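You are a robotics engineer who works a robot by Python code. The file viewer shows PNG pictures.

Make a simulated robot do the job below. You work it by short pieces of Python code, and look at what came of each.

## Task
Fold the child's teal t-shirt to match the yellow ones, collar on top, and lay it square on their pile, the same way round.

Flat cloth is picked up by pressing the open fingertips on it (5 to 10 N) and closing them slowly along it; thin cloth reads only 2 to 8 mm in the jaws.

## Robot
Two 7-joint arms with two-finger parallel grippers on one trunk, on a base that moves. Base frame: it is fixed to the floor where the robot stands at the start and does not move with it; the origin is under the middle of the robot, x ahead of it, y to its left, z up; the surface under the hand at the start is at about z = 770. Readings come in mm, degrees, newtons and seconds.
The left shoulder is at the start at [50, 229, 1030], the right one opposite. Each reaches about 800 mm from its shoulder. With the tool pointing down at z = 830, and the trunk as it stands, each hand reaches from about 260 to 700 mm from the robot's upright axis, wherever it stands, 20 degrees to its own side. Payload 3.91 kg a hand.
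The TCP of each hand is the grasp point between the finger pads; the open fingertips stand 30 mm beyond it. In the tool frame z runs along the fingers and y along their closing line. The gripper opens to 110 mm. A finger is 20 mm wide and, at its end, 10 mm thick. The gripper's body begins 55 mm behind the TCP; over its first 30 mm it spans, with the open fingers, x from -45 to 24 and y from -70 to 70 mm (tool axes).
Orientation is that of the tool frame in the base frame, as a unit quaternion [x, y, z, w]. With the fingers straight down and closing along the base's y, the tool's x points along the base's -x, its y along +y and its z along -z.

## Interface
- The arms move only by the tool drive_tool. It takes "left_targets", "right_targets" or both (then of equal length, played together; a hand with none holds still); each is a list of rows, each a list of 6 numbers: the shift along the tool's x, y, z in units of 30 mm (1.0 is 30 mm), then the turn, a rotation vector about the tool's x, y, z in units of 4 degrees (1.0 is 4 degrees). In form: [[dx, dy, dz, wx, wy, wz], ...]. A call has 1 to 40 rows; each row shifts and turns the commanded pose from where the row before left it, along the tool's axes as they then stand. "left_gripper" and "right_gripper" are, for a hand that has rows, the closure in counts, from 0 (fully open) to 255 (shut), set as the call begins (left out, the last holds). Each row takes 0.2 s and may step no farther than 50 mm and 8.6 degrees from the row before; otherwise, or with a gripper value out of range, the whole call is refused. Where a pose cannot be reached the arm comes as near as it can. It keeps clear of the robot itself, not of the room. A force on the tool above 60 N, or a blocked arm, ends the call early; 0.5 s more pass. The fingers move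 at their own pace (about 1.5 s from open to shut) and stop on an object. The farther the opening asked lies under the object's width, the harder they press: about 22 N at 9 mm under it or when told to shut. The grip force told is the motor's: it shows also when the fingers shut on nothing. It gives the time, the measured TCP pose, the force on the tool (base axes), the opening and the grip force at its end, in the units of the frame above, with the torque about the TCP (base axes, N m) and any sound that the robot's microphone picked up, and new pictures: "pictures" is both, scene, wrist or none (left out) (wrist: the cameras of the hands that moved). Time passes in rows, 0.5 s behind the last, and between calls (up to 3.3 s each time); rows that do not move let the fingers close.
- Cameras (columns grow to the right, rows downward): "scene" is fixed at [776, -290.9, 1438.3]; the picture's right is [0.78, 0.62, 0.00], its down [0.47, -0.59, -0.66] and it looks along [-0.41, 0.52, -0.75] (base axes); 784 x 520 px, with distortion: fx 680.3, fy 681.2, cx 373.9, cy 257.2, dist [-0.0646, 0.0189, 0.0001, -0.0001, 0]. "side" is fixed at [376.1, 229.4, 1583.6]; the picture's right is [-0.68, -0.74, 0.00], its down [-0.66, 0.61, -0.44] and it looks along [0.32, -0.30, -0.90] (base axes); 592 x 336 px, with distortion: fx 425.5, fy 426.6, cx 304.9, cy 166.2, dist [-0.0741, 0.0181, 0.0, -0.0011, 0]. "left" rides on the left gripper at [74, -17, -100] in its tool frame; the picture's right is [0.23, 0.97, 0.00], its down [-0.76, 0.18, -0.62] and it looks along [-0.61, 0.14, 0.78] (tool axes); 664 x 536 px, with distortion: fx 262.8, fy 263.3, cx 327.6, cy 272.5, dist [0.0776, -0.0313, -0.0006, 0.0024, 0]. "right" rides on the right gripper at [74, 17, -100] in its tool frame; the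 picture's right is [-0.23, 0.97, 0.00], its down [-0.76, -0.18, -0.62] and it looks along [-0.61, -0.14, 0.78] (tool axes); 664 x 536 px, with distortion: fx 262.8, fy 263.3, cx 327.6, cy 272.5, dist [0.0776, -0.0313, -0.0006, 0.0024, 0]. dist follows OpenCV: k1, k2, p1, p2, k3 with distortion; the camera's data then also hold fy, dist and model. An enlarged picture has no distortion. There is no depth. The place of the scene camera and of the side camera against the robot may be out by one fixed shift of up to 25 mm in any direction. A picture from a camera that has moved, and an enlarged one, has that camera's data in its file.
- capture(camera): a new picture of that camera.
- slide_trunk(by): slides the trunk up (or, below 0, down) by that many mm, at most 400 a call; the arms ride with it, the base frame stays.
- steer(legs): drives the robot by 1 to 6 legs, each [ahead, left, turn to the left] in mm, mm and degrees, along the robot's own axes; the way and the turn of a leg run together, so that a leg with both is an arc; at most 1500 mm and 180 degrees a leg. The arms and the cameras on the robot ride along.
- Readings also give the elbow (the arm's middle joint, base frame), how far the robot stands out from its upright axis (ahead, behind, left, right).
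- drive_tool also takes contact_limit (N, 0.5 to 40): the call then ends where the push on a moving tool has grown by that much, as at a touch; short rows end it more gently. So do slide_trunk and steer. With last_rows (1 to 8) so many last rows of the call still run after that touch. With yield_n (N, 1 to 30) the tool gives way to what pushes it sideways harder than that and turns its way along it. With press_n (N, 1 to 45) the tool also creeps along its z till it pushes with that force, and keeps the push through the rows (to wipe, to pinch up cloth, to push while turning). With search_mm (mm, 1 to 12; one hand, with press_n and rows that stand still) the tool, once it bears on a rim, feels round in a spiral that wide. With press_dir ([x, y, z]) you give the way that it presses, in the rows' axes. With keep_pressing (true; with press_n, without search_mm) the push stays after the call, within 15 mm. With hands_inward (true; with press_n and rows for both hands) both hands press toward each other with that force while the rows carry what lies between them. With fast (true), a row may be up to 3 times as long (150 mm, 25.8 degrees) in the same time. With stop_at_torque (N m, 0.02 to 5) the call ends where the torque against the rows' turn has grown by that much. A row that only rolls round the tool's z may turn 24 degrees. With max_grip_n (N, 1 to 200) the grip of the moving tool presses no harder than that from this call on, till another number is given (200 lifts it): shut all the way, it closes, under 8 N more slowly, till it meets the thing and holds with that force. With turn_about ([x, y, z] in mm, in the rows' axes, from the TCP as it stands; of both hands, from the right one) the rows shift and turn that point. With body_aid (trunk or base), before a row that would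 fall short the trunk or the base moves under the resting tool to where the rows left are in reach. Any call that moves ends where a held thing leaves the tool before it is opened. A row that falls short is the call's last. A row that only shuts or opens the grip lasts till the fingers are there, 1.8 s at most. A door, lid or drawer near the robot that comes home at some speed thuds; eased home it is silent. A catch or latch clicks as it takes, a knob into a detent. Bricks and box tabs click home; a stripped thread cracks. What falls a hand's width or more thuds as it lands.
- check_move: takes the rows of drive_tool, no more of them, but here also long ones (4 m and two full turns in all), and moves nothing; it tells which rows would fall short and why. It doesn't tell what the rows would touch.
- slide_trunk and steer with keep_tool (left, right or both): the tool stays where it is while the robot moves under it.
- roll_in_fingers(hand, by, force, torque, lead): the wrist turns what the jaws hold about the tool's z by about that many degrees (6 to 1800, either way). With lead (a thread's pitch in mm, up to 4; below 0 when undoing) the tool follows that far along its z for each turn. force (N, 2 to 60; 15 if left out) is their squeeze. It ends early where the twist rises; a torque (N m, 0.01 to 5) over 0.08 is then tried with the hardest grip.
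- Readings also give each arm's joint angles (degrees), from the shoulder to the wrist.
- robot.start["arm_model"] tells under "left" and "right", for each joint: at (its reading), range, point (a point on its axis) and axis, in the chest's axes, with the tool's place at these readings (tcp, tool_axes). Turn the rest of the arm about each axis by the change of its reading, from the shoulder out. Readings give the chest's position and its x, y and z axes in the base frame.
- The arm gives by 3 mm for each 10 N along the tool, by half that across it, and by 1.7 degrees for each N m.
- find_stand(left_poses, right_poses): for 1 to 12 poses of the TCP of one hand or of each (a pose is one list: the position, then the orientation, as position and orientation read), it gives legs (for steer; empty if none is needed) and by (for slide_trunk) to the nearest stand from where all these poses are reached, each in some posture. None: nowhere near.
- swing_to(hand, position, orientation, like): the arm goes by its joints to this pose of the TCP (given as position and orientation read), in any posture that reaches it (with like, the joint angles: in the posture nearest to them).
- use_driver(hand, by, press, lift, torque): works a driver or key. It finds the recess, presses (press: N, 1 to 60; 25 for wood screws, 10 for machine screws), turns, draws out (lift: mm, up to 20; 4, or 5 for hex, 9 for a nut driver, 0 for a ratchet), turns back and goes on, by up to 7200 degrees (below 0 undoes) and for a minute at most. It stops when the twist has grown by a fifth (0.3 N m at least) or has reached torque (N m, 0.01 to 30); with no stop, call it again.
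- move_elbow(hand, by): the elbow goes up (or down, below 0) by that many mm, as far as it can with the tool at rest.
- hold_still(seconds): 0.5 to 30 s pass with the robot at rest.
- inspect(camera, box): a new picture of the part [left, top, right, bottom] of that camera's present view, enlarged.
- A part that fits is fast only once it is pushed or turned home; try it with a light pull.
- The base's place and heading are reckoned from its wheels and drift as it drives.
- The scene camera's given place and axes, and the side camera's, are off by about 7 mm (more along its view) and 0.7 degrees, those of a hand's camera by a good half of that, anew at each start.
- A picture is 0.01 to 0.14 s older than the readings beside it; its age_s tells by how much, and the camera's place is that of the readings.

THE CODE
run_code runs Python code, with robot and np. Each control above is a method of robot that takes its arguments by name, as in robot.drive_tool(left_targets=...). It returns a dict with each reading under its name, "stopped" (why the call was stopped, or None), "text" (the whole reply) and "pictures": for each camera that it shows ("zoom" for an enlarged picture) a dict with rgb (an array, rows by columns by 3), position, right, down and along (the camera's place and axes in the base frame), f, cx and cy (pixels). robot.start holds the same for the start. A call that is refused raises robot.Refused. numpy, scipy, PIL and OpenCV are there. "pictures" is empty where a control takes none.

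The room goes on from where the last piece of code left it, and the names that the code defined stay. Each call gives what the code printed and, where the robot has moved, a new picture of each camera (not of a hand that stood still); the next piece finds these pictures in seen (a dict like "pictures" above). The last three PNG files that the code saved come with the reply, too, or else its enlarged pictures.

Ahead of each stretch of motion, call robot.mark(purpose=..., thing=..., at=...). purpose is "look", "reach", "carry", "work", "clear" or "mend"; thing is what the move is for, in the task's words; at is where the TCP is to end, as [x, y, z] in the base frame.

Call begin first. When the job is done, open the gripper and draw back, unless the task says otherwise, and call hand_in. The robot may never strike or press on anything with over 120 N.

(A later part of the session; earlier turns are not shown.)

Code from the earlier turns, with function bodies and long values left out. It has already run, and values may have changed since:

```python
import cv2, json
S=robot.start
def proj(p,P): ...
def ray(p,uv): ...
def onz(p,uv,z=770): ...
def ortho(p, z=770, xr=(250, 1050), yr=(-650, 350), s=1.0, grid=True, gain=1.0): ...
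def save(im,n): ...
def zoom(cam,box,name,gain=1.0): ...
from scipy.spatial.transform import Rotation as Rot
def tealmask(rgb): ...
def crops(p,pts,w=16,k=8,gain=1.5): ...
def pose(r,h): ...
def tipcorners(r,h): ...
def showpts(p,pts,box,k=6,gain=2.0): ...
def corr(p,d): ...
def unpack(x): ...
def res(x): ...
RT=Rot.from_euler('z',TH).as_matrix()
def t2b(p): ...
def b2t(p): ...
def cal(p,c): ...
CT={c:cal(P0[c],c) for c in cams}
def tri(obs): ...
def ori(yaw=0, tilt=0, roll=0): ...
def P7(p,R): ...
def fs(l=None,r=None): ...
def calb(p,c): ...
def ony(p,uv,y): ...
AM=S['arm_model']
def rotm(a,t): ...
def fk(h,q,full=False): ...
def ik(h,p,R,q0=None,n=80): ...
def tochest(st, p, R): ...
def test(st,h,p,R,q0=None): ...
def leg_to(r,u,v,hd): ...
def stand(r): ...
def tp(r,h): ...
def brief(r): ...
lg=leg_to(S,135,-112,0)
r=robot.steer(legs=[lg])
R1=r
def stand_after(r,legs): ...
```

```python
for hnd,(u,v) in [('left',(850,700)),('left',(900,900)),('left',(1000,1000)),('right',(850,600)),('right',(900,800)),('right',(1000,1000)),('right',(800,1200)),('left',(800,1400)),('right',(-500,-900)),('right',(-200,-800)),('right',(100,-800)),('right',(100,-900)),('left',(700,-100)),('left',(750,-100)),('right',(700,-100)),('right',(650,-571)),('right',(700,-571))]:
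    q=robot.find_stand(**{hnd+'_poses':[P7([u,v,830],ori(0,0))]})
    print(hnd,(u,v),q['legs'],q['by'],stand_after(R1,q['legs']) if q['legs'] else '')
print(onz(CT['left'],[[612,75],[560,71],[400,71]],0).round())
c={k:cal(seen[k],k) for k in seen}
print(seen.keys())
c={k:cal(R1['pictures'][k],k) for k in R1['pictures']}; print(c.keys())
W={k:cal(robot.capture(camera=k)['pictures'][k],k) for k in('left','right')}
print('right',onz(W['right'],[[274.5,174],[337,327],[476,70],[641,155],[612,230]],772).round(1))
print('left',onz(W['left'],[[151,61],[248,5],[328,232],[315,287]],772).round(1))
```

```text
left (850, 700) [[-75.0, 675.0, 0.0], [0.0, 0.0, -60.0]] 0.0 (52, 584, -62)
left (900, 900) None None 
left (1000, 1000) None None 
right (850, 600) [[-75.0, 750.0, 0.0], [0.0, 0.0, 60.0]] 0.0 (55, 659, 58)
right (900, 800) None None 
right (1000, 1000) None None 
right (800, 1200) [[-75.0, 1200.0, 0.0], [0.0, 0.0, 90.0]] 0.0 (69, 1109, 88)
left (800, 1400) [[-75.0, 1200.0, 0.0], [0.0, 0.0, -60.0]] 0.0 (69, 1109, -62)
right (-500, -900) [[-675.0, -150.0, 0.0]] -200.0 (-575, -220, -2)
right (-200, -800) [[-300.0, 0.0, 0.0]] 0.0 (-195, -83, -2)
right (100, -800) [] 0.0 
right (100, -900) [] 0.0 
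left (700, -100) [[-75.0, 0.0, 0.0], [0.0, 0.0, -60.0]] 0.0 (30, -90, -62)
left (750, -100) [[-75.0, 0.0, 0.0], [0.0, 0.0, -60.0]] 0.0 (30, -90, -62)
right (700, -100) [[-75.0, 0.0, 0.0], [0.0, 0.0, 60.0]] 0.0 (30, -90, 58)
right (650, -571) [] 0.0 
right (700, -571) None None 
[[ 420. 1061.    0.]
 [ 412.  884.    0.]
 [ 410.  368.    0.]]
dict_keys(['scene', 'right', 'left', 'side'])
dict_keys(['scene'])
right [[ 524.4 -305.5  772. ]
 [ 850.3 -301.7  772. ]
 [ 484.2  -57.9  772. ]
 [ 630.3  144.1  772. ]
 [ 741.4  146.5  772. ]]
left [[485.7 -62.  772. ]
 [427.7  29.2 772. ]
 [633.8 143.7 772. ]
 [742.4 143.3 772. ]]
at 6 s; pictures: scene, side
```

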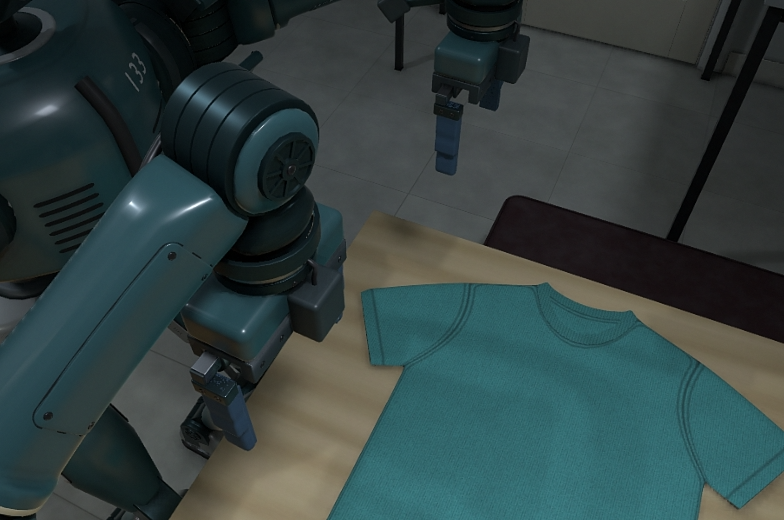

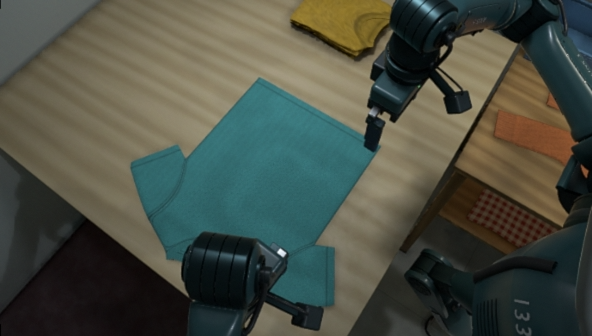

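```python
from scipy.spatial.transform import Slerp
from scipy.interpolate import CubicSpline, PchipInterpolator
def Ry(t): return Rot.from_euler('y',-t,degrees=True).as_matrix()   # t>0: fingers point to +u
def Rx(t): return Rot.from_euler('x',t,degrees=True).as_matrix()    # t>0: fingers point to +v
def Rz(t): return Rot.from_euler('z',t,degrees=True).as_matrix()
def ease(n,a=0.25):
    t=(np.arange(1,2001)-.5)/2000; v=np.minimum(1,np.minimum(t,1-t)/a); s=np.r_[0,np.cumsum(v)]/v.sum()
    return np.interp(np.arange(1,n+1)/n,np.linspace(0,1,2001),s)
def tipof(r,h):
    p,R=tp(r,h); return p+30*R[:,2],R
def path(keys,n,ts=None,a=0.25):
    # keys: (tip position,R); smooth path of n poses
    P=np.array([k[0] for k in keys],float)
    if ts is None:
        d=np.r_[0,np.cumsum(np.linalg.norm(np.diff(P,axis=0),axis=1)+1e-3)]; ts=d/d[-1]
    s=np.clip(ease(n,a),0,1); f=PchipInterpolator(ts,P); sl=Slerp(ts,Rot.from_matrix([k[1] for k in keys]))
    return [(f(x),sl(x).as_matrix()) for x in s]
def rows(start,poses):
    p,R=start; p=p-30*R[:,2]; out=[]
    for q,Q in poses:
        q=np.asarray(q,float)-30*Q[:,2]
        out.append([float(a) for a in np.r_[R.T@(q-p)/30,np.degrees(Rot.from_matrix(R.T@Q).as_rotvec())/4]]); p,R=q,Q
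    return out
def mx(rw): a=np.array(rw); return (np.linalg.norm(a[:,:3],axis=1).max()*30).round(1),(np.linalg.norm(a[:,3:],axis=1).max()*4).round(1)
def cnt(mm): return int(round(255*(1-mm/110)))
def tcpb(k): return [round(float(a),1) for a in t2b(np.asarray(k[0])-30*k[1][:,2])]
def chk(r,L=None,Rr=None):
    kw={}
    if L: kw['left_targets']=rows(tipof(r,'left'),L)
    if Rr: kw['right_targets']=rows(tipof(r,'right'),Rr)
    return robot.check_move(**kw)['text']
OL,OR=ori(90),ori(-90)
L=[([472,7,783],OL),([472,7,772],OL),([400,7,800],Ry(-10)@OL),([345,7,815],Ry(-20)@OL),([440,7,860],Ry(-25)@OL),([545,7,790],Ry(-35)@OL)]
Rr=[([546,-292,783],OR),([546,-292,772],OR),([470,-292,785],Ry(-10)@OR),([415,-292,790],Ry(-15)@OR),([445,-292,800],Ry(-25)@OR),([473,-292,788],Ry(-35)@OR)]
print(chk(R1,L,Rr))
L2=L+[([770,7,830],OL),([770,7,772],OL)]; R2=Rr+[([690,-292,830],OR),([690,-292,772],OR)]
print(chk(R1,L2,R2))
```

```text
every row is in reach
left hand would fall short: row 7, 8 (row 7: joint 4 at its end (1 is at the shoulder); short by 17.0 mm and 3.0 degrees; no clear posture reaches the last pose from here; it does with the base 100.0 mm ahead and 0.0 to the left; it does with the tool turned by [7.0, -29.0, 0.0] degrees about the base axes; with body_aid the robot looks for a place from which the rows are in reach)
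at 6 s; pictures: scene, side
```

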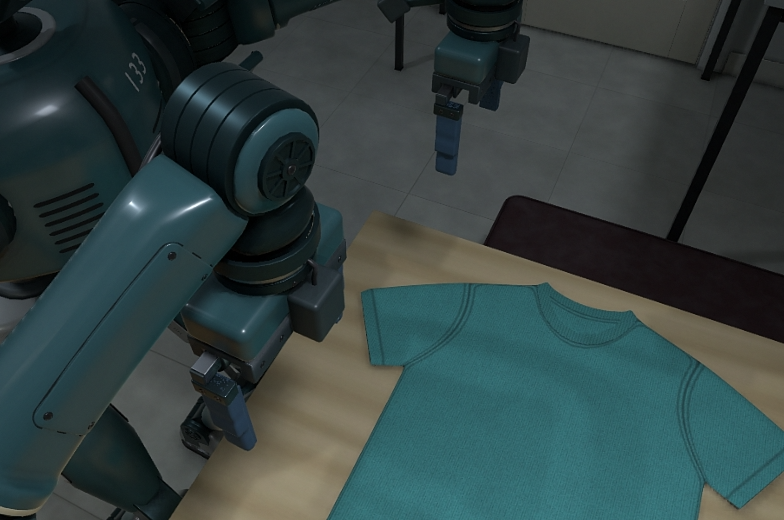

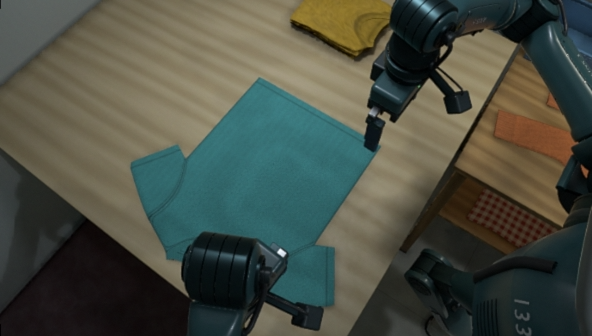

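```python
def go(r,L=None,Rr=None,lg=None,rg=None,**kw):
    if L: kw['left_targets']=rows(tipof(r,'left'),L)
    if Rr: kw['right_targets']=rows(tipof(r,'right'),Rr)
    if lg is not None: kw['left_gripper']=cnt(lg)
    if rg is not None: kw['right_gripper']=cnt(rg)
    q=robot.drive_tool(**kw); brief(q); return q
def cams_now(names=('scene','side')):
    return {k:cal(robot.capture(camera=k)['pictures'][k],k) for k in names}
a,b=tipof(R1,'left'),tipof(R1,'right')
mid=lambda A,B,t: Slerp([0,1],Rot.from_matrix([A,B]))(t).as_matrix()
L=path([a,([474,14,835],mid(a[1],OL,.9)),([472,9,784],OL)],16)
Rr=path([b,([543,-287,835],mid(b[1],OR,.9)),([547,-291,784],OR)],16)
print(mx(rows(a,L)),mx(rows(b,Rr)),chk(R1,L,Rr))
robot.mark(purpose='reach',thing="teal t-shirt, near sleeve and hem corner",at=tcpb(([472,9,772],OL)))
r=go(R1,L,Rr,lg=40,rg=34)
```

```text
(np.float64(21.6), np.float64(8.8)) (np.float64(20.3), np.float64(8.4)) every row is in reach
Traceback (most recent call last):
  File "code20", line 16, in <module>
    r=go(R1,L,Rr,lg=40,rg=34)
  File "code20", line 7, in go
    q=robot.drive_tool(**kw); brief(q); return q
Refused: row 5 steps farther than a row can; nothing moved
at 6 s; pictures: scene, side
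```

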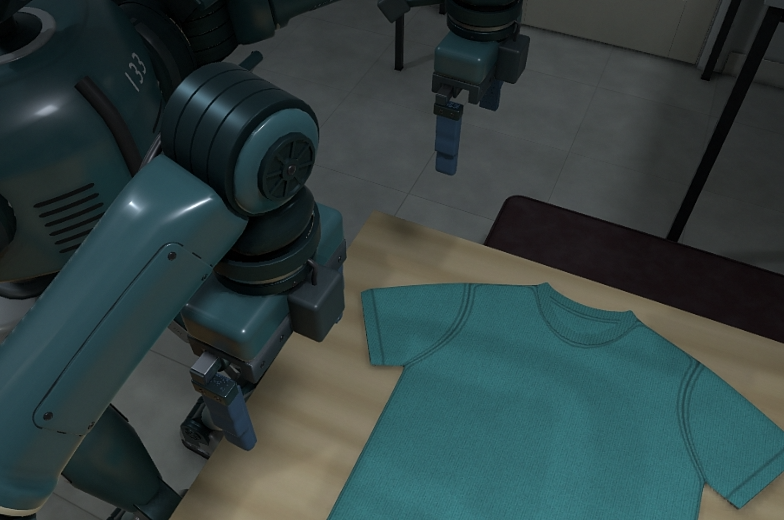

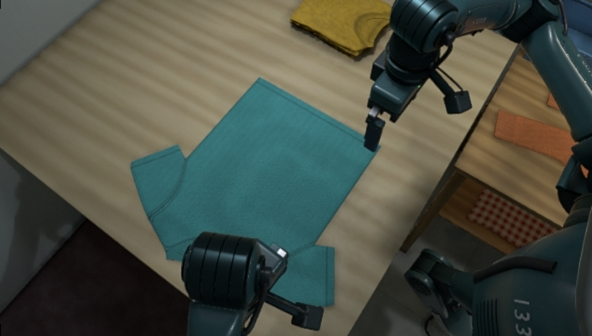

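```python
L=path([a,([474,14,835],mid(a[1],OL,.9)),([472,9,784],OL)],18)
Rr=path([b,([543,-287,835],mid(b[1],OR,.9)),([547,-291,784],OR)],18)
print(mx(rows(a,L)),mx(rows(b,Rr)))
r=go(R1,L,Rr,lg=40,rg=34)
```

```text
(np.float64(19.0), np.float64(7.8)) (np.float64(17.9), np.float64(7.5))
t 9.9 stopped None stand (np.float64(104.6), np.float64(-92.8), -1.9, 1030.9)
left tcp [472.6   9.2 813.3] tip [472.6   9.3 783.3] z [ 0.  0. -1.] y [-1. -0. -0.] F [0.2, 0.4, 0.1] open 39.9 grip 0.0 q [ 93.  39. -98. 122. -92.  84.  -5.]
right tcp [ 545.3 -290.4  815.1] tip [ 545.3 -290.3  785.1] z [-0.  0. -1.] y [ 1.  0. -0.] F [-0.8, 0.1, -0.1] open 34.6 grip 0.1 q [  95.   44. -101.  106.  -88.   82.  -31.]
at 10 s; pictures: scene, right, left, side
```

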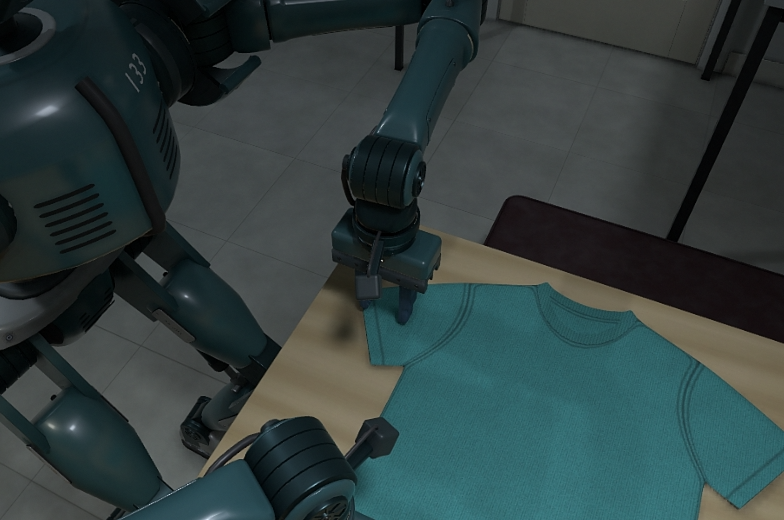

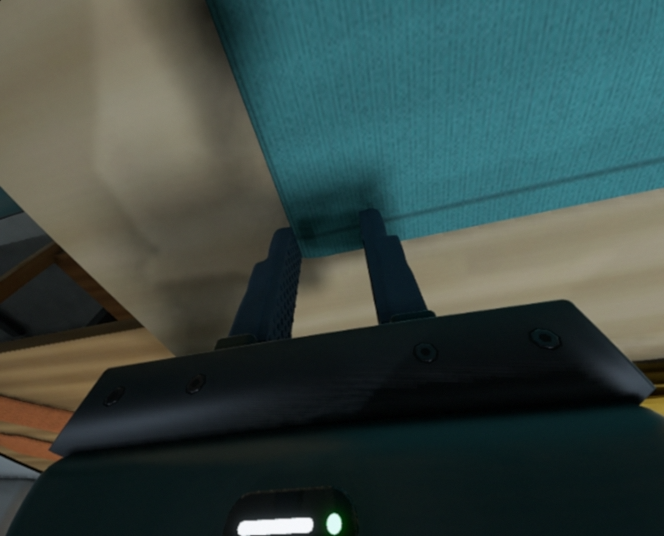

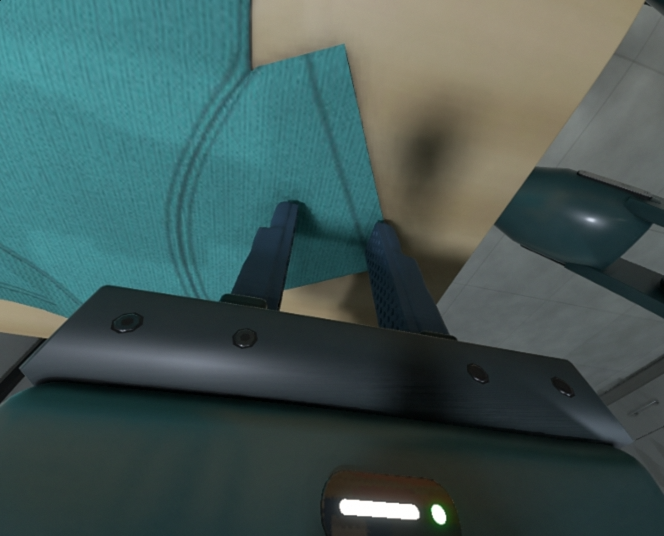

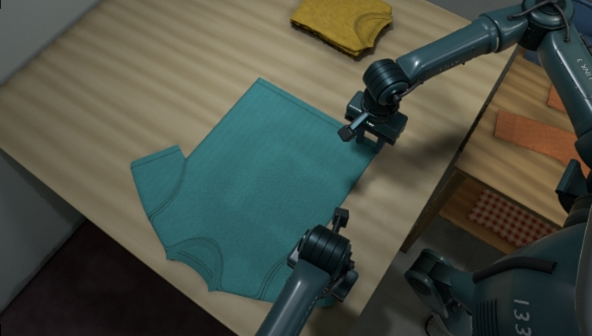

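```python
def foot(im,r,h,xr,yr,s,col=(255,255,0)):
    p,R=tipof(r,h); o=r[h+'_opening']/2
    for sg in(-1,1):
        P=np.array([p+R@[x,sg*y,0] for x,y in((-10,o),(10,o),(10,o+10),(-10,o+10))])
        cv2.polylines(im,[np.stack([(yr[1]-P[:,1])*s,(xr[1]-P[:,0])*s],1).round().astype(np.int32)],True,col,1)
    return im
def wview(r,h,z=772,w=70,s=4,gain=1.6):
    p,_=tipof(r,h); c=cal(robot.capture(camera=h)['pictures'][h],h)
    xr=(int(p[0])-w,int(p[0])+w); yr=(int(p[1])-w,int(p[1])+w)
    return foot(ortho(c,z,xr,yr,s,gain=gain),r,h,xr,yr,s)
save(np.hstack([wview(r,'left'),wview(r,'right')]),'o1.png')
```

```text
at 10 s; pictures: o1.png
```

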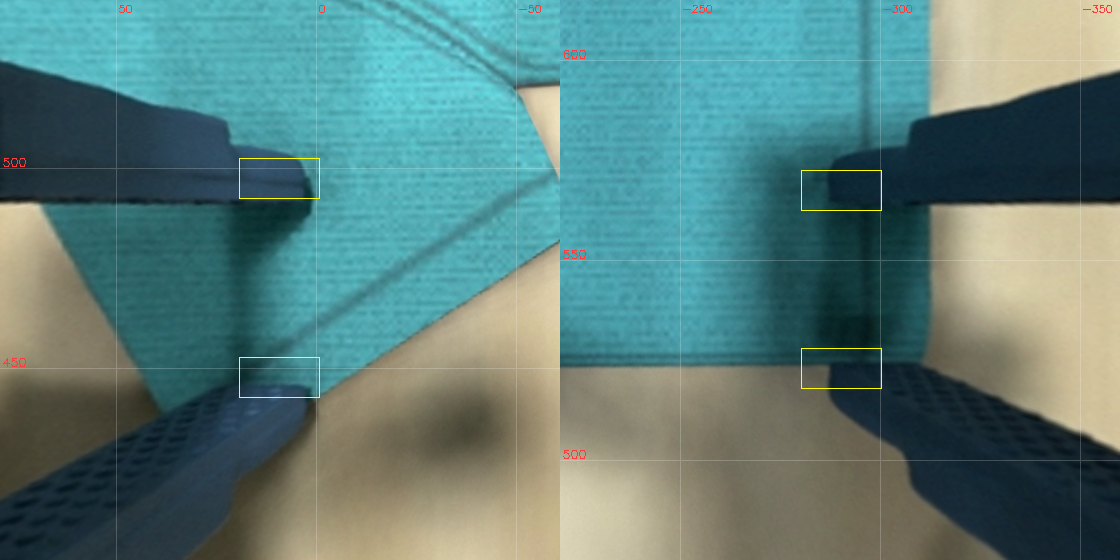

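```python
a,b=tipof(r,'left'),tipof(r,'right')
L=[([472.6,9,779],OL),([472.6,9,777],OL)]+[([472.6,9,777],OL)]*4
Rr=[([547.5,-293,780],OR),([548.5,-294.5,777],OR)]+[([548.5,-294.5,777],OR)]*4
r=go(r,L,Rr,press_n=7); print(r['text'])
```

```text
t 11.2 stopped None stand (np.float64(104.6), np.float64(-92.8), -1.9, 1028.6)
left tcp [472.2   9.7 803.3] tip [472.2   9.7 773.3] z [ 0.  0. -1.] y [-1. -0.  0.] F [-1.2, 0.1, 8.8] open 39.9 grip 0.1 q [ 91.  39. -99. 121. -93.  83.  -5.]
right tcp [ 549.5 -293.4  803. ] tip [ 549.7 -293.5  773. ] z [ 0.01 -0.   -1.  ] y [1.   0.   0.01] F [-1.1, 1.1, 5.7] open 34.3 grip 0.1 q [  94.   44. -102.  105.  -90.   80.  -32.]
clock: 11.2
left_position: [457.9, 115.7, 803.3]
left_orientation: [0.783, -0.622, 0.0, 0.0]
left_force: [-1.2, 0.1, 8.8]
left_mean force: [-0.17, 0.42, 6.8]
left_moment: [-0.04, 0.11, 0.0]
left_opening: 39.9
left_grasp_force: 0.1
left_joint angles: [91.3, 39.0, -98.9, 121.3, -93.3, 82.6, -5.3]
left_elbow: [346.1, 389.5, 1035.3]
right_position: [601.4, -162.3, 803.0]
right_orientation: [0.622, 0.783, 0.002, 0.004]
right_force: [-1.1, 1.1, 5.7]
right_mean force: [-1.15, 0.66, 7.1]
right_moment: [0.04, -0.06, 0.02]
right_opening: 34.3
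right_grasp_force: 0.1
right_joint angles: [93.6, 44.0, -101.5, 104.7, -90.2, 80.5, -31.7]
right_elbow: [487.6, -436.8, 1039.3]
left joints allow a turn about the tool's z of: [160.0, -180.0]
right joints allow a turn about the tool's z of: [200.0, -140.0]
trunk travel left (down, up): [-250.0, 253.0]
robot x, y, heading: [122.8, -66.9, 11.1]
stands out: [507.0, 295.0, 471.0, 496.0]
chest position: [124.0, -68.2, 1028.6]
chest axes: [[0.982, 0.1889, 0.0011], [-0.1889, 0.982, -0.0002], [-0.0011, 0.0, 1.0]]
stops so far: 1
at 11 s; pictures: scene, right, left, side
```

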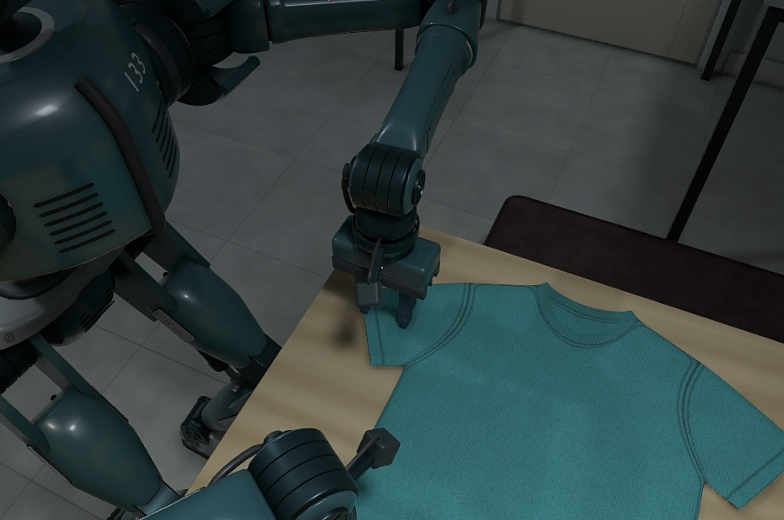

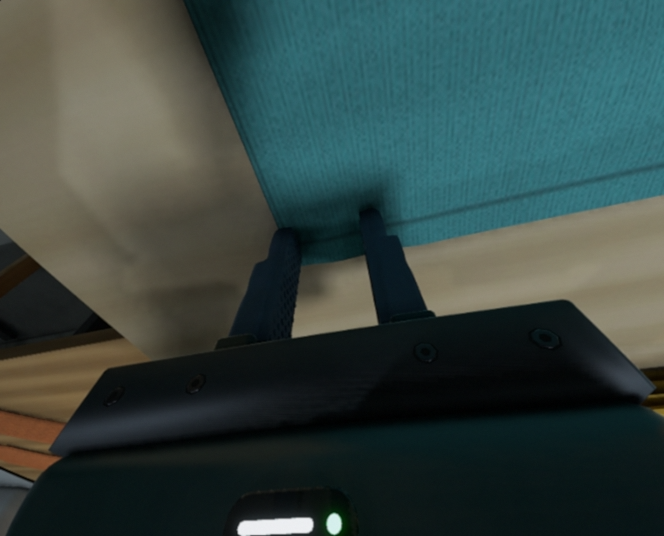

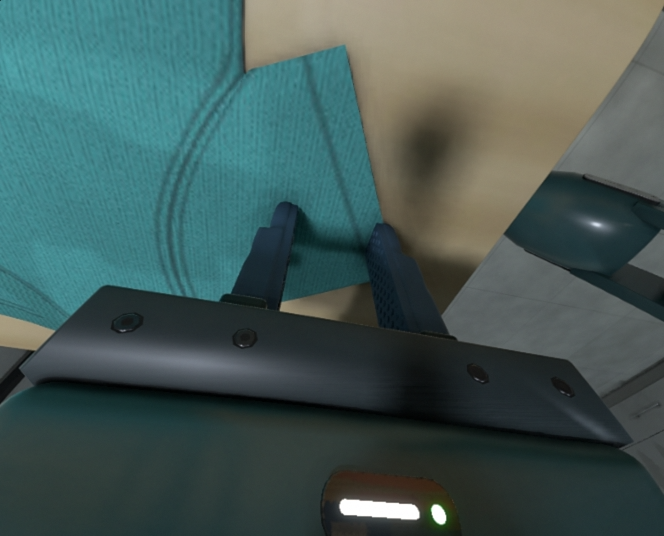

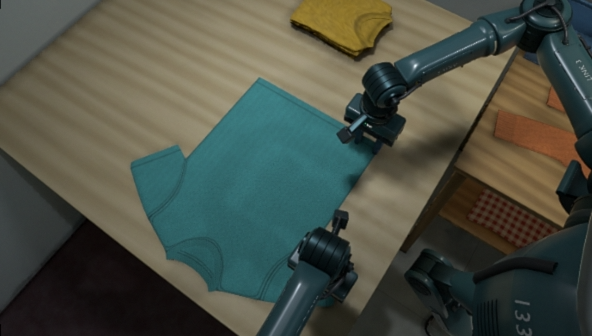

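```python
Z=[[0,0,0,0,0,0]]
r=robot.drive_tool(left_targets=Z*7,right_targets=Z*7,left_gripper=255,right_gripper=255,press_n=7,max_grip_n=22); brief(r)
za=zoom('left',[240,130,440,300],'z1.png',1.6); zb=zoom('right',[230,140,430,310],'z2.png',1.8)
```

```text
t 17.8 stopped None stand (np.float64(104.6), np.float64(-92.8), -1.9, 1028.6)
left tcp [471.9   9.5 803.5] tip [472.    9.3 773.5] z [ 0. -0. -1.] y [-1. -0. -0.] F [0.7, 0.0, 6.1] open 3.6 grip 21.9 q [ 91.  39. -99. 122. -94.  82.  -5.]
right tcp [ 549.9 -294.   803.3] tip [ 550.1 -294.1  773.3] z [ 0.01 -0.   -1.  ] y [1.   0.   0.01] F [0.7, -0.9, 6.5] open 3.8 grip 6.7 q [  94.   44. -101.  105.  -90.   81.  -32.]
at 18 s; pictures: scene, right, left, side, z1.png, z2.png
```

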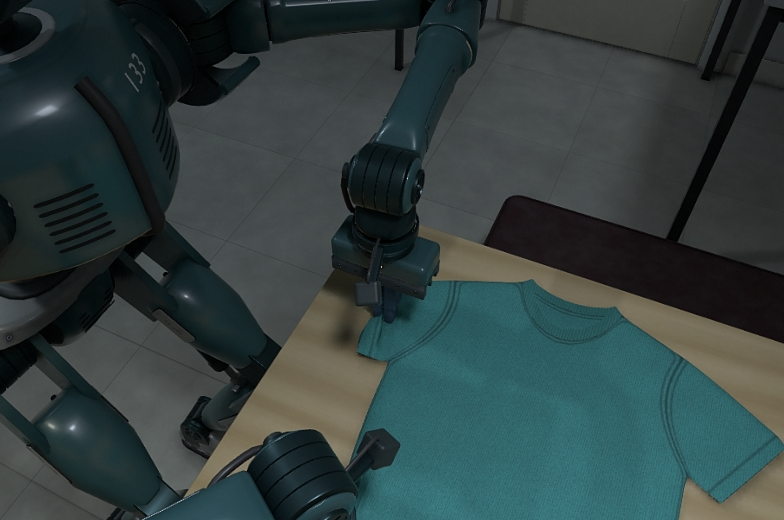

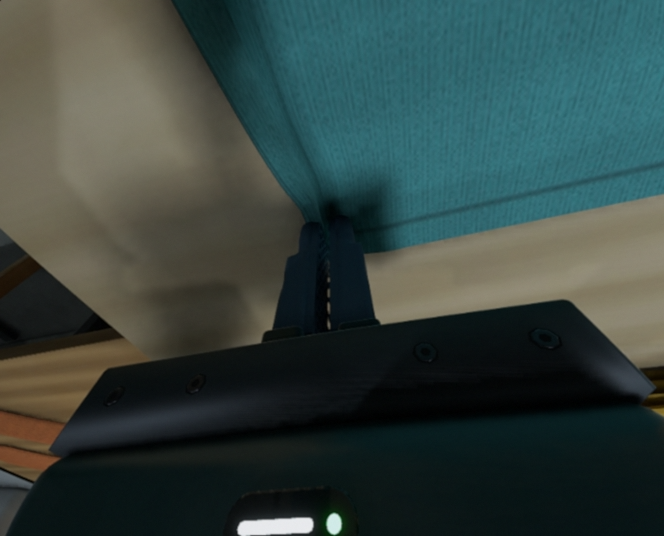

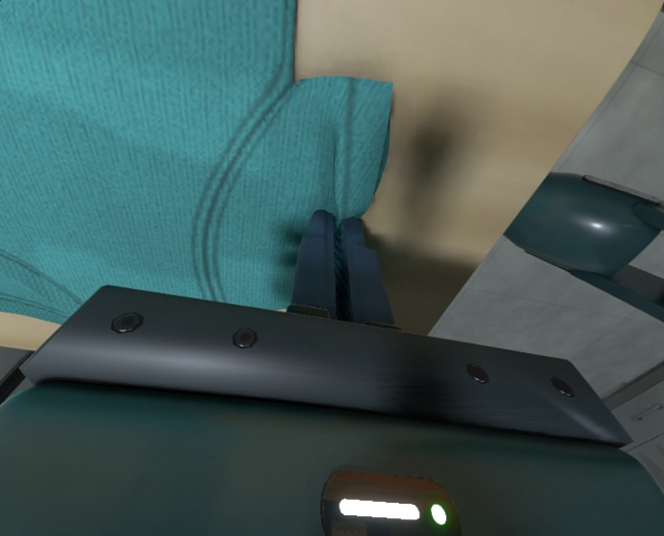

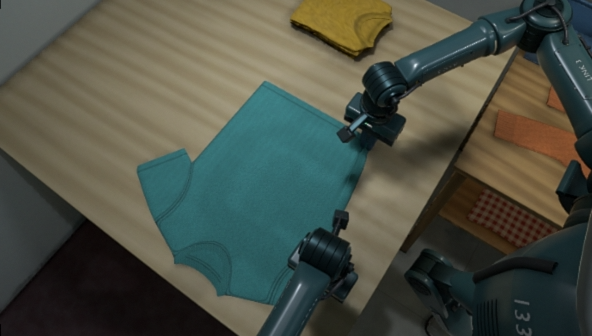

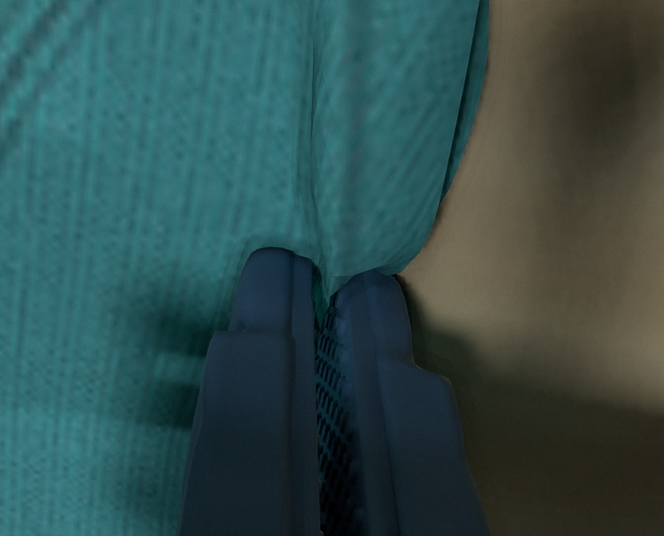

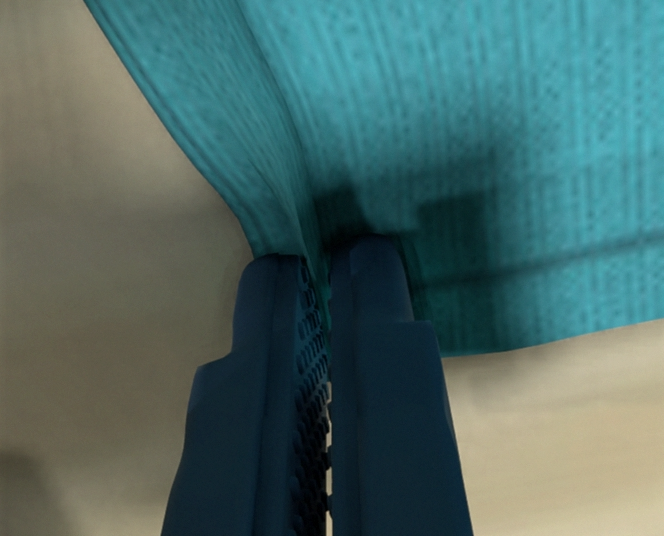

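```python
a,b=tipof(r,'left'),tipof(r,'right')
def arc(uf,rad,k,v,th,z0=774): return [uf-rad*np.cos(np.radians(th)),v,z0+k*rad*np.sin(np.radians(th))]
L=path([a,([450,9.5,790],Ry(-3)@OL),([348,9.5,800],Ry(-15)@OL)],10,a=.3)
Rr=path([b,([526,-294,782],Ry(-3)@OR),([419,-294,785],Ry(-15)@OR)],10,a=.3)
L+=path([L[-1],([385,9.5,835],Ry(-19)@OL),([447,9.5,855],Ry(-24)@OL)],6,a=.3)
Rr+=path([Rr[-1],([430,-294,795],Ry(-19)@OR),([447,-294,800],Ry(-24)@OR)],6,a=.3)
print(mx(rows(a,L)),mx(rows(b,Rr)),chk(r,L,Rr))
robot.mark(purpose='work',thing="teal t-shirt: draw it nearer and fold the near side in",at=tcpb(([545,9.5,790],Ry(-35)@OL)))
r=go(r,L,Rr,lg=0,rg=0,max_grip_n=200)
def top(z=773,xr=(330,900),yr=(-360,200),s=1.4,name='o1.png',gain=1.5):
    c=cams_now(); save(np.hstack([ortho(c[k],z,xr,yr,s,gain=gain) for k in('side','scene')]),name); return c
c=top()
```

```text
(np.float64(27.9), np.float64(2.2)) (np.float64(18.0), np.float64(2.2)) every row is in reach
t 21.4 stopped None stand (np.float64(104.6), np.float64(-92.8), -1.9, 1028.1)
left tcp [460.    9.  876.6] tip [447.8   9.3 849.2] z [-0.41  0.01 -0.91] y [-0.91  0.    0.41] F [-0.9, -0.5, 0.0] open 3.5 grip 21.7 q [ 94.  36. -90. 107. -63.  98. -15.]
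right tcp [ 460.1 -294.2  823.6] tip [ 447.6 -294.2  796.3] z [-0.42  0.   -0.91] y [ 0.91 -0.   -0.42] F [-0.2, 0.4, 0.1] open 2.8 grip 5.1 q [  94.   46. -100.  108.  -69.   94.  -31.]
at 22 s; pictures: scene, right, left, side, o1.png
```

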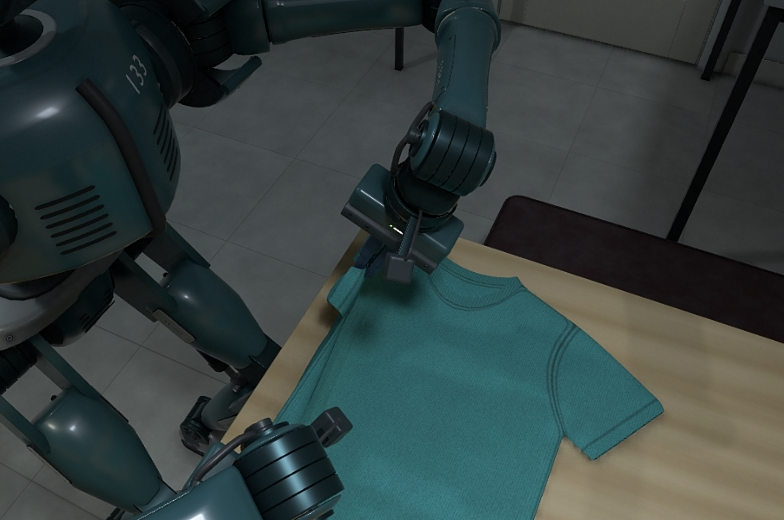

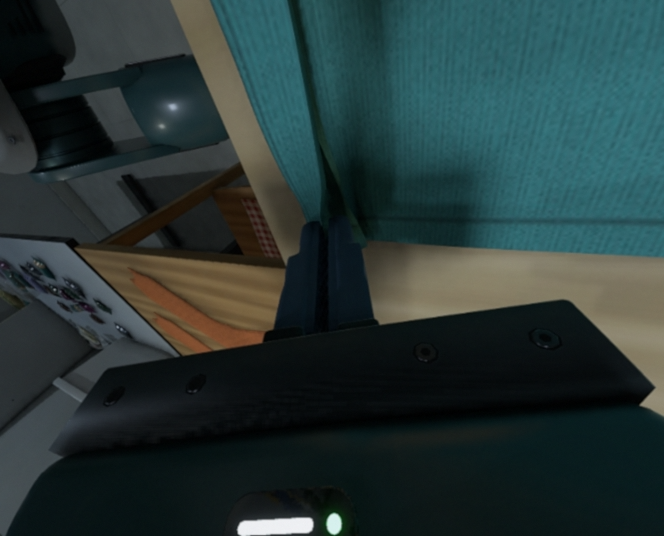

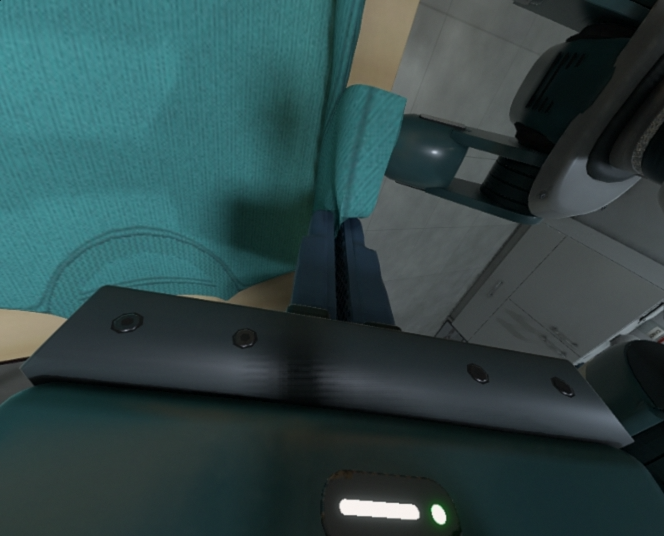

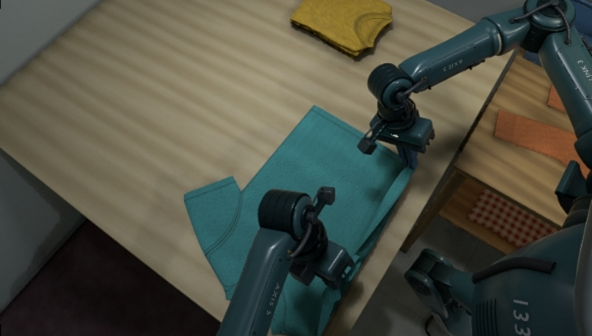

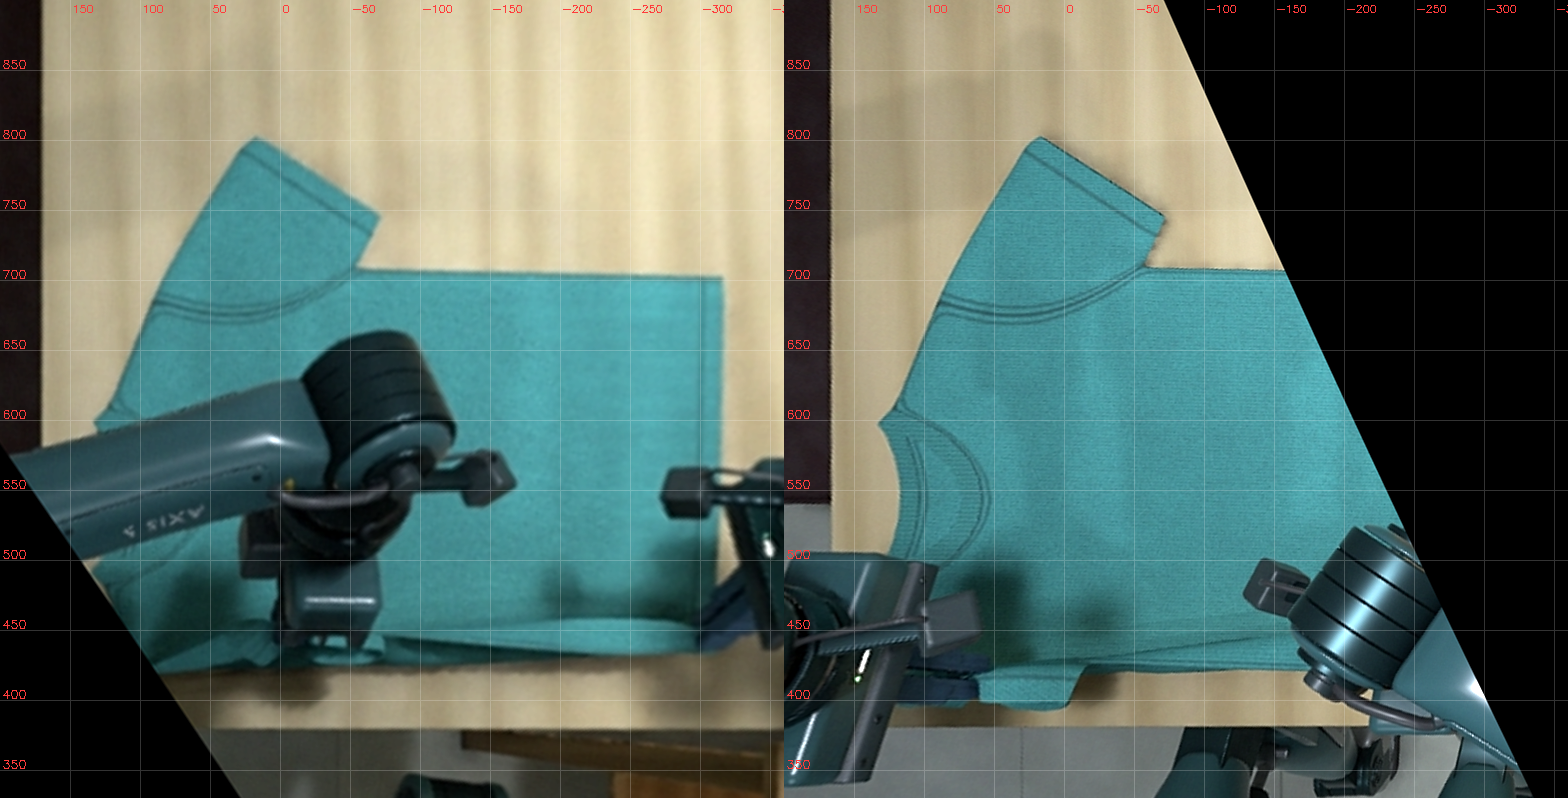

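```python
a,b=tipof(r,'left'),tipof(r,'right')
L=path([a,([510,7,832],Ry(-32)@OL),([550,6,788],Ry(-39)@OL)],8,a=.3)
Rr=path([b,([461,-295,794],Ry(-32)@OR),([471,-295,786],Ry(-39)@OR)],8,a=.3)
print(mx(rows(a,L)),mx(rows(b,Rr)),chk(r,L,Rr))
r=go(r,L,Rr)
c=top(z=778,xr=(350,750),yr=(-360,200),s=1.4)
za=zoom('left',[180,20,480,300],'z1.png',1.6); zb=zoom('right',[180,20,480,300],'z2.png',1.8)
```

```text
(np.float64(23.2), np.float64(2.7)) (np.float64(6.0), np.float64(2.6)) every row is in reach
t 23.5 stopped None stand (np.float64(104.6), np.float64(-92.8), -1.9, 1035.6)
left tcp [567.5   4.9 812. ] tip [548.7   4.9 788.7] z [-0.63  0.   -0.78] y [-0.78 -0.    0.63] F [0.5, -0.9, 0.3] open 3.2 grip 22.2 q [ 86.  19. -98.  62. -61. 108. -42.]
right tcp [ 489.1 -294.3  809.4] tip [ 470.5 -294.4  785.9] z [-0.62 -0.   -0.78] y [ 0.78 -0.01 -0.62] F [-0.1, 0.9, -0.5] open 2.8 grip 5.4 q [  88.   37. -102.   88.  -62.  103.  -40.]
at 24 s; pictures: scene, right, left, side, o1.png, z1.png, z2.png
```

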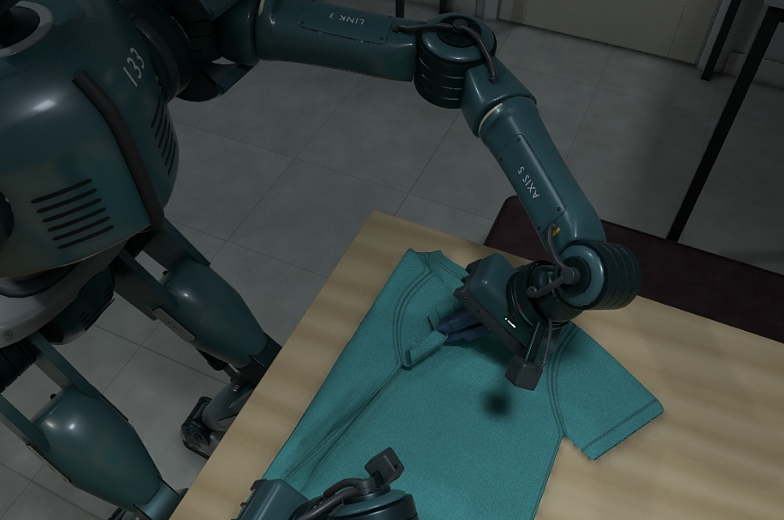

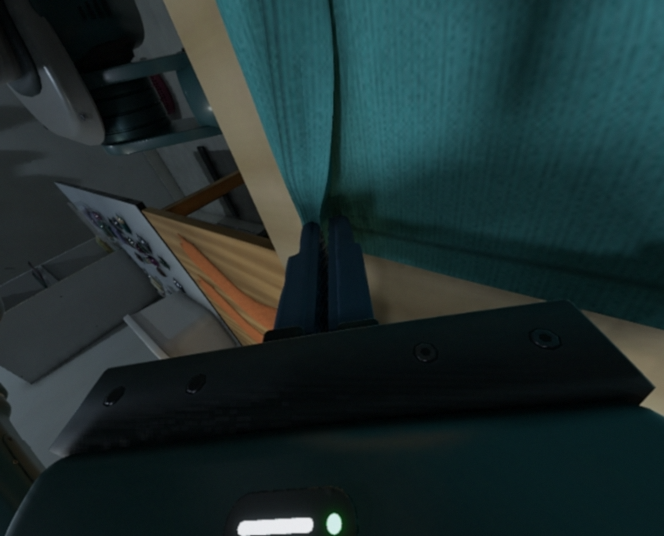

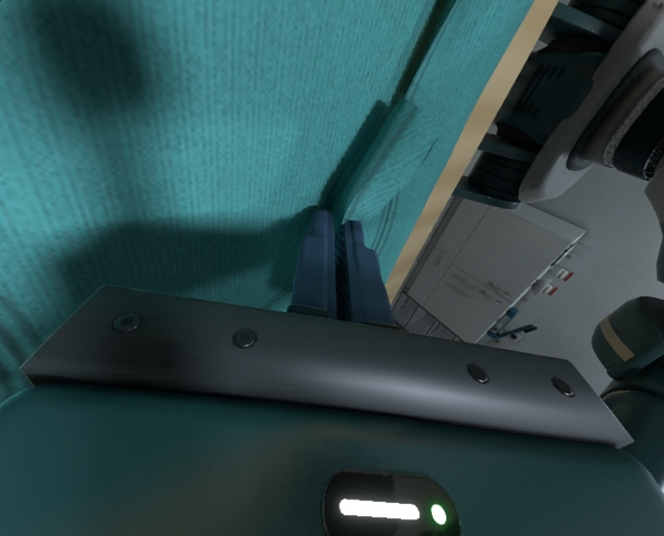

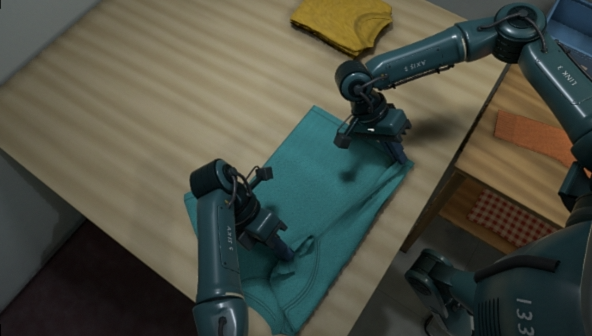

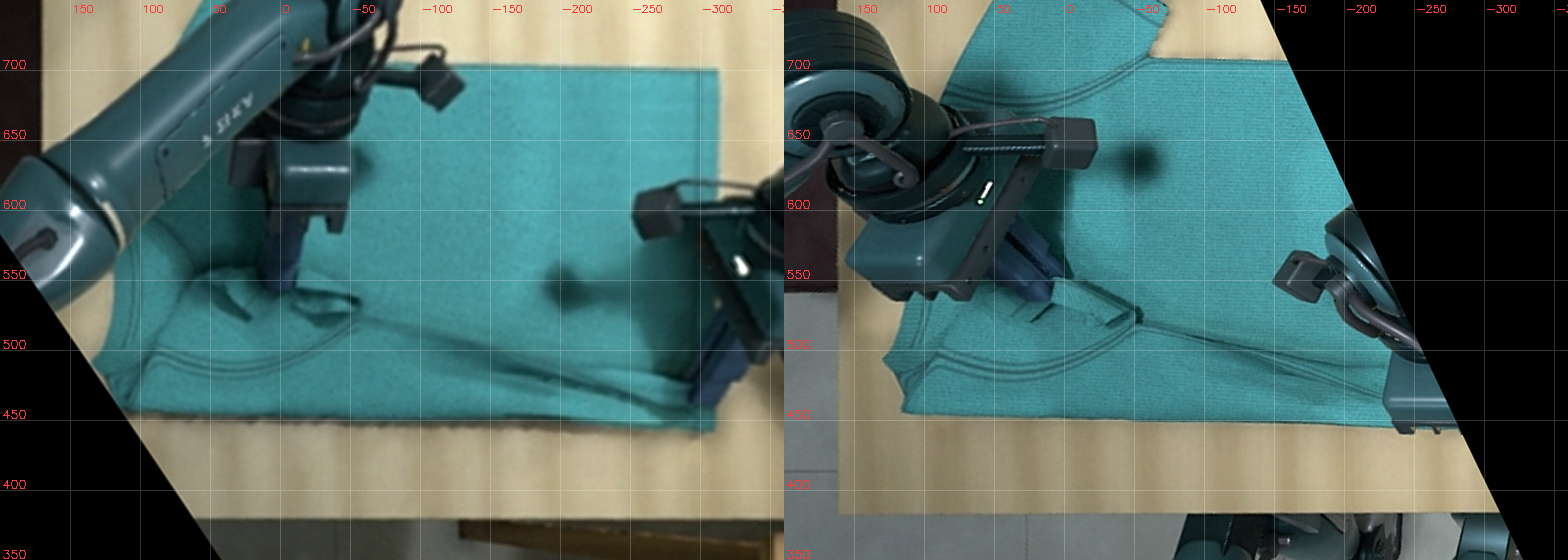

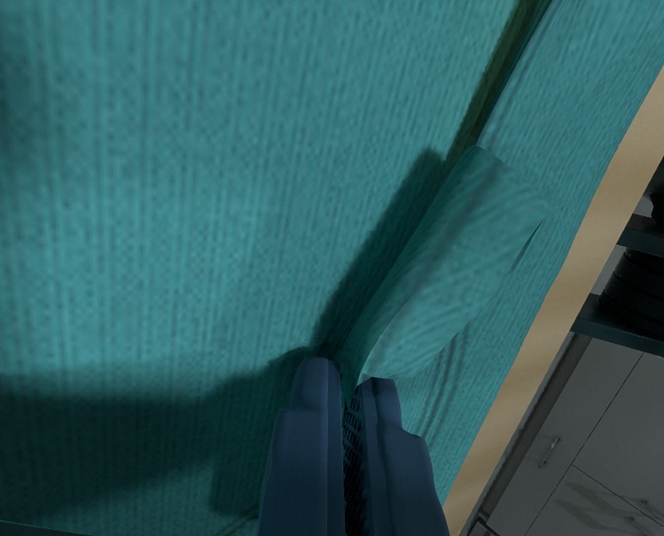

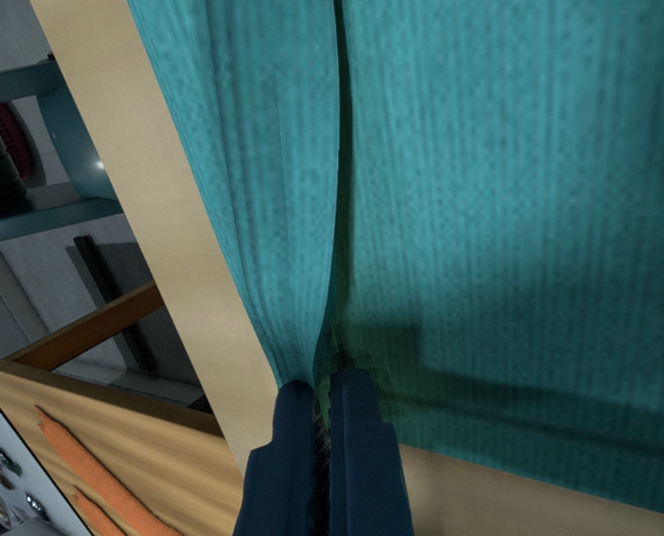

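```python
a,b=tipof(r,'left'),tipof(r,'right')
def release(k,up,end,n=9):
    p,R=k; y=R[:,1]*np.sign(R[2,1]); z=R[:,2]
    k1=(p+y*6-z*1,R); k2=(p+y*12-z*3,R); k3=(p+y*13-z*6,R)
    return [k1,k2,k3]+path([k3,(k3[0]-z*35+[0,0,up],mid(R,end[1],.15)),end],n,a=.3)
L=release(a,0,([690,15,850],OL),10); Rr=release(b,0,([635,-299,850],OR),10)
print(mx(rows(a,L)),mx(rows(b,Rr)),chk(r,L,Rr))
robot.mark(purpose='reach',thing="teal t-shirt: let go of the near side, reach for the far sleeve and hem corner",at=tcpb(([748,20,773],OL)))
r=go(r,L,Rr,lg=34,rg=30)
c=top(z=776,xr=(400,850),yr=(-360,200),s=1.4)
```

```text
(np.float64(21.7), np.float64(6.0)) (np.float64(25.6), np.float64(5.7)) every row is in reach
t 26.6 stopped None stand (np.float64(104.6), np.float64(-92.8), -1.9, 1037.9)
left tcp [690.3  17.7 878.5] tip [690.2  17.5 848.5] z [-0.   -0.01 -1.  ] y [-1. -0.  0.] F [0.0, 1.2, -0.2] open 34.5 grip 0.0 q [  99.   21. -100.   63.  -79.   87.  -46.]
right tcp [ 635.3 -299.7  879.4] tip [ 635.  -299.5  849.4] z [-0.01  0.01 -1.  ] y [ 1.    0.   -0.01] F [-0.2, -0.7, -0.3] open 30.1 grip 0.2 q [ 98.  34. -96.  80. -83.  89. -47.]
at 27 s; pictures: scene, right, left, side, o1.png
```

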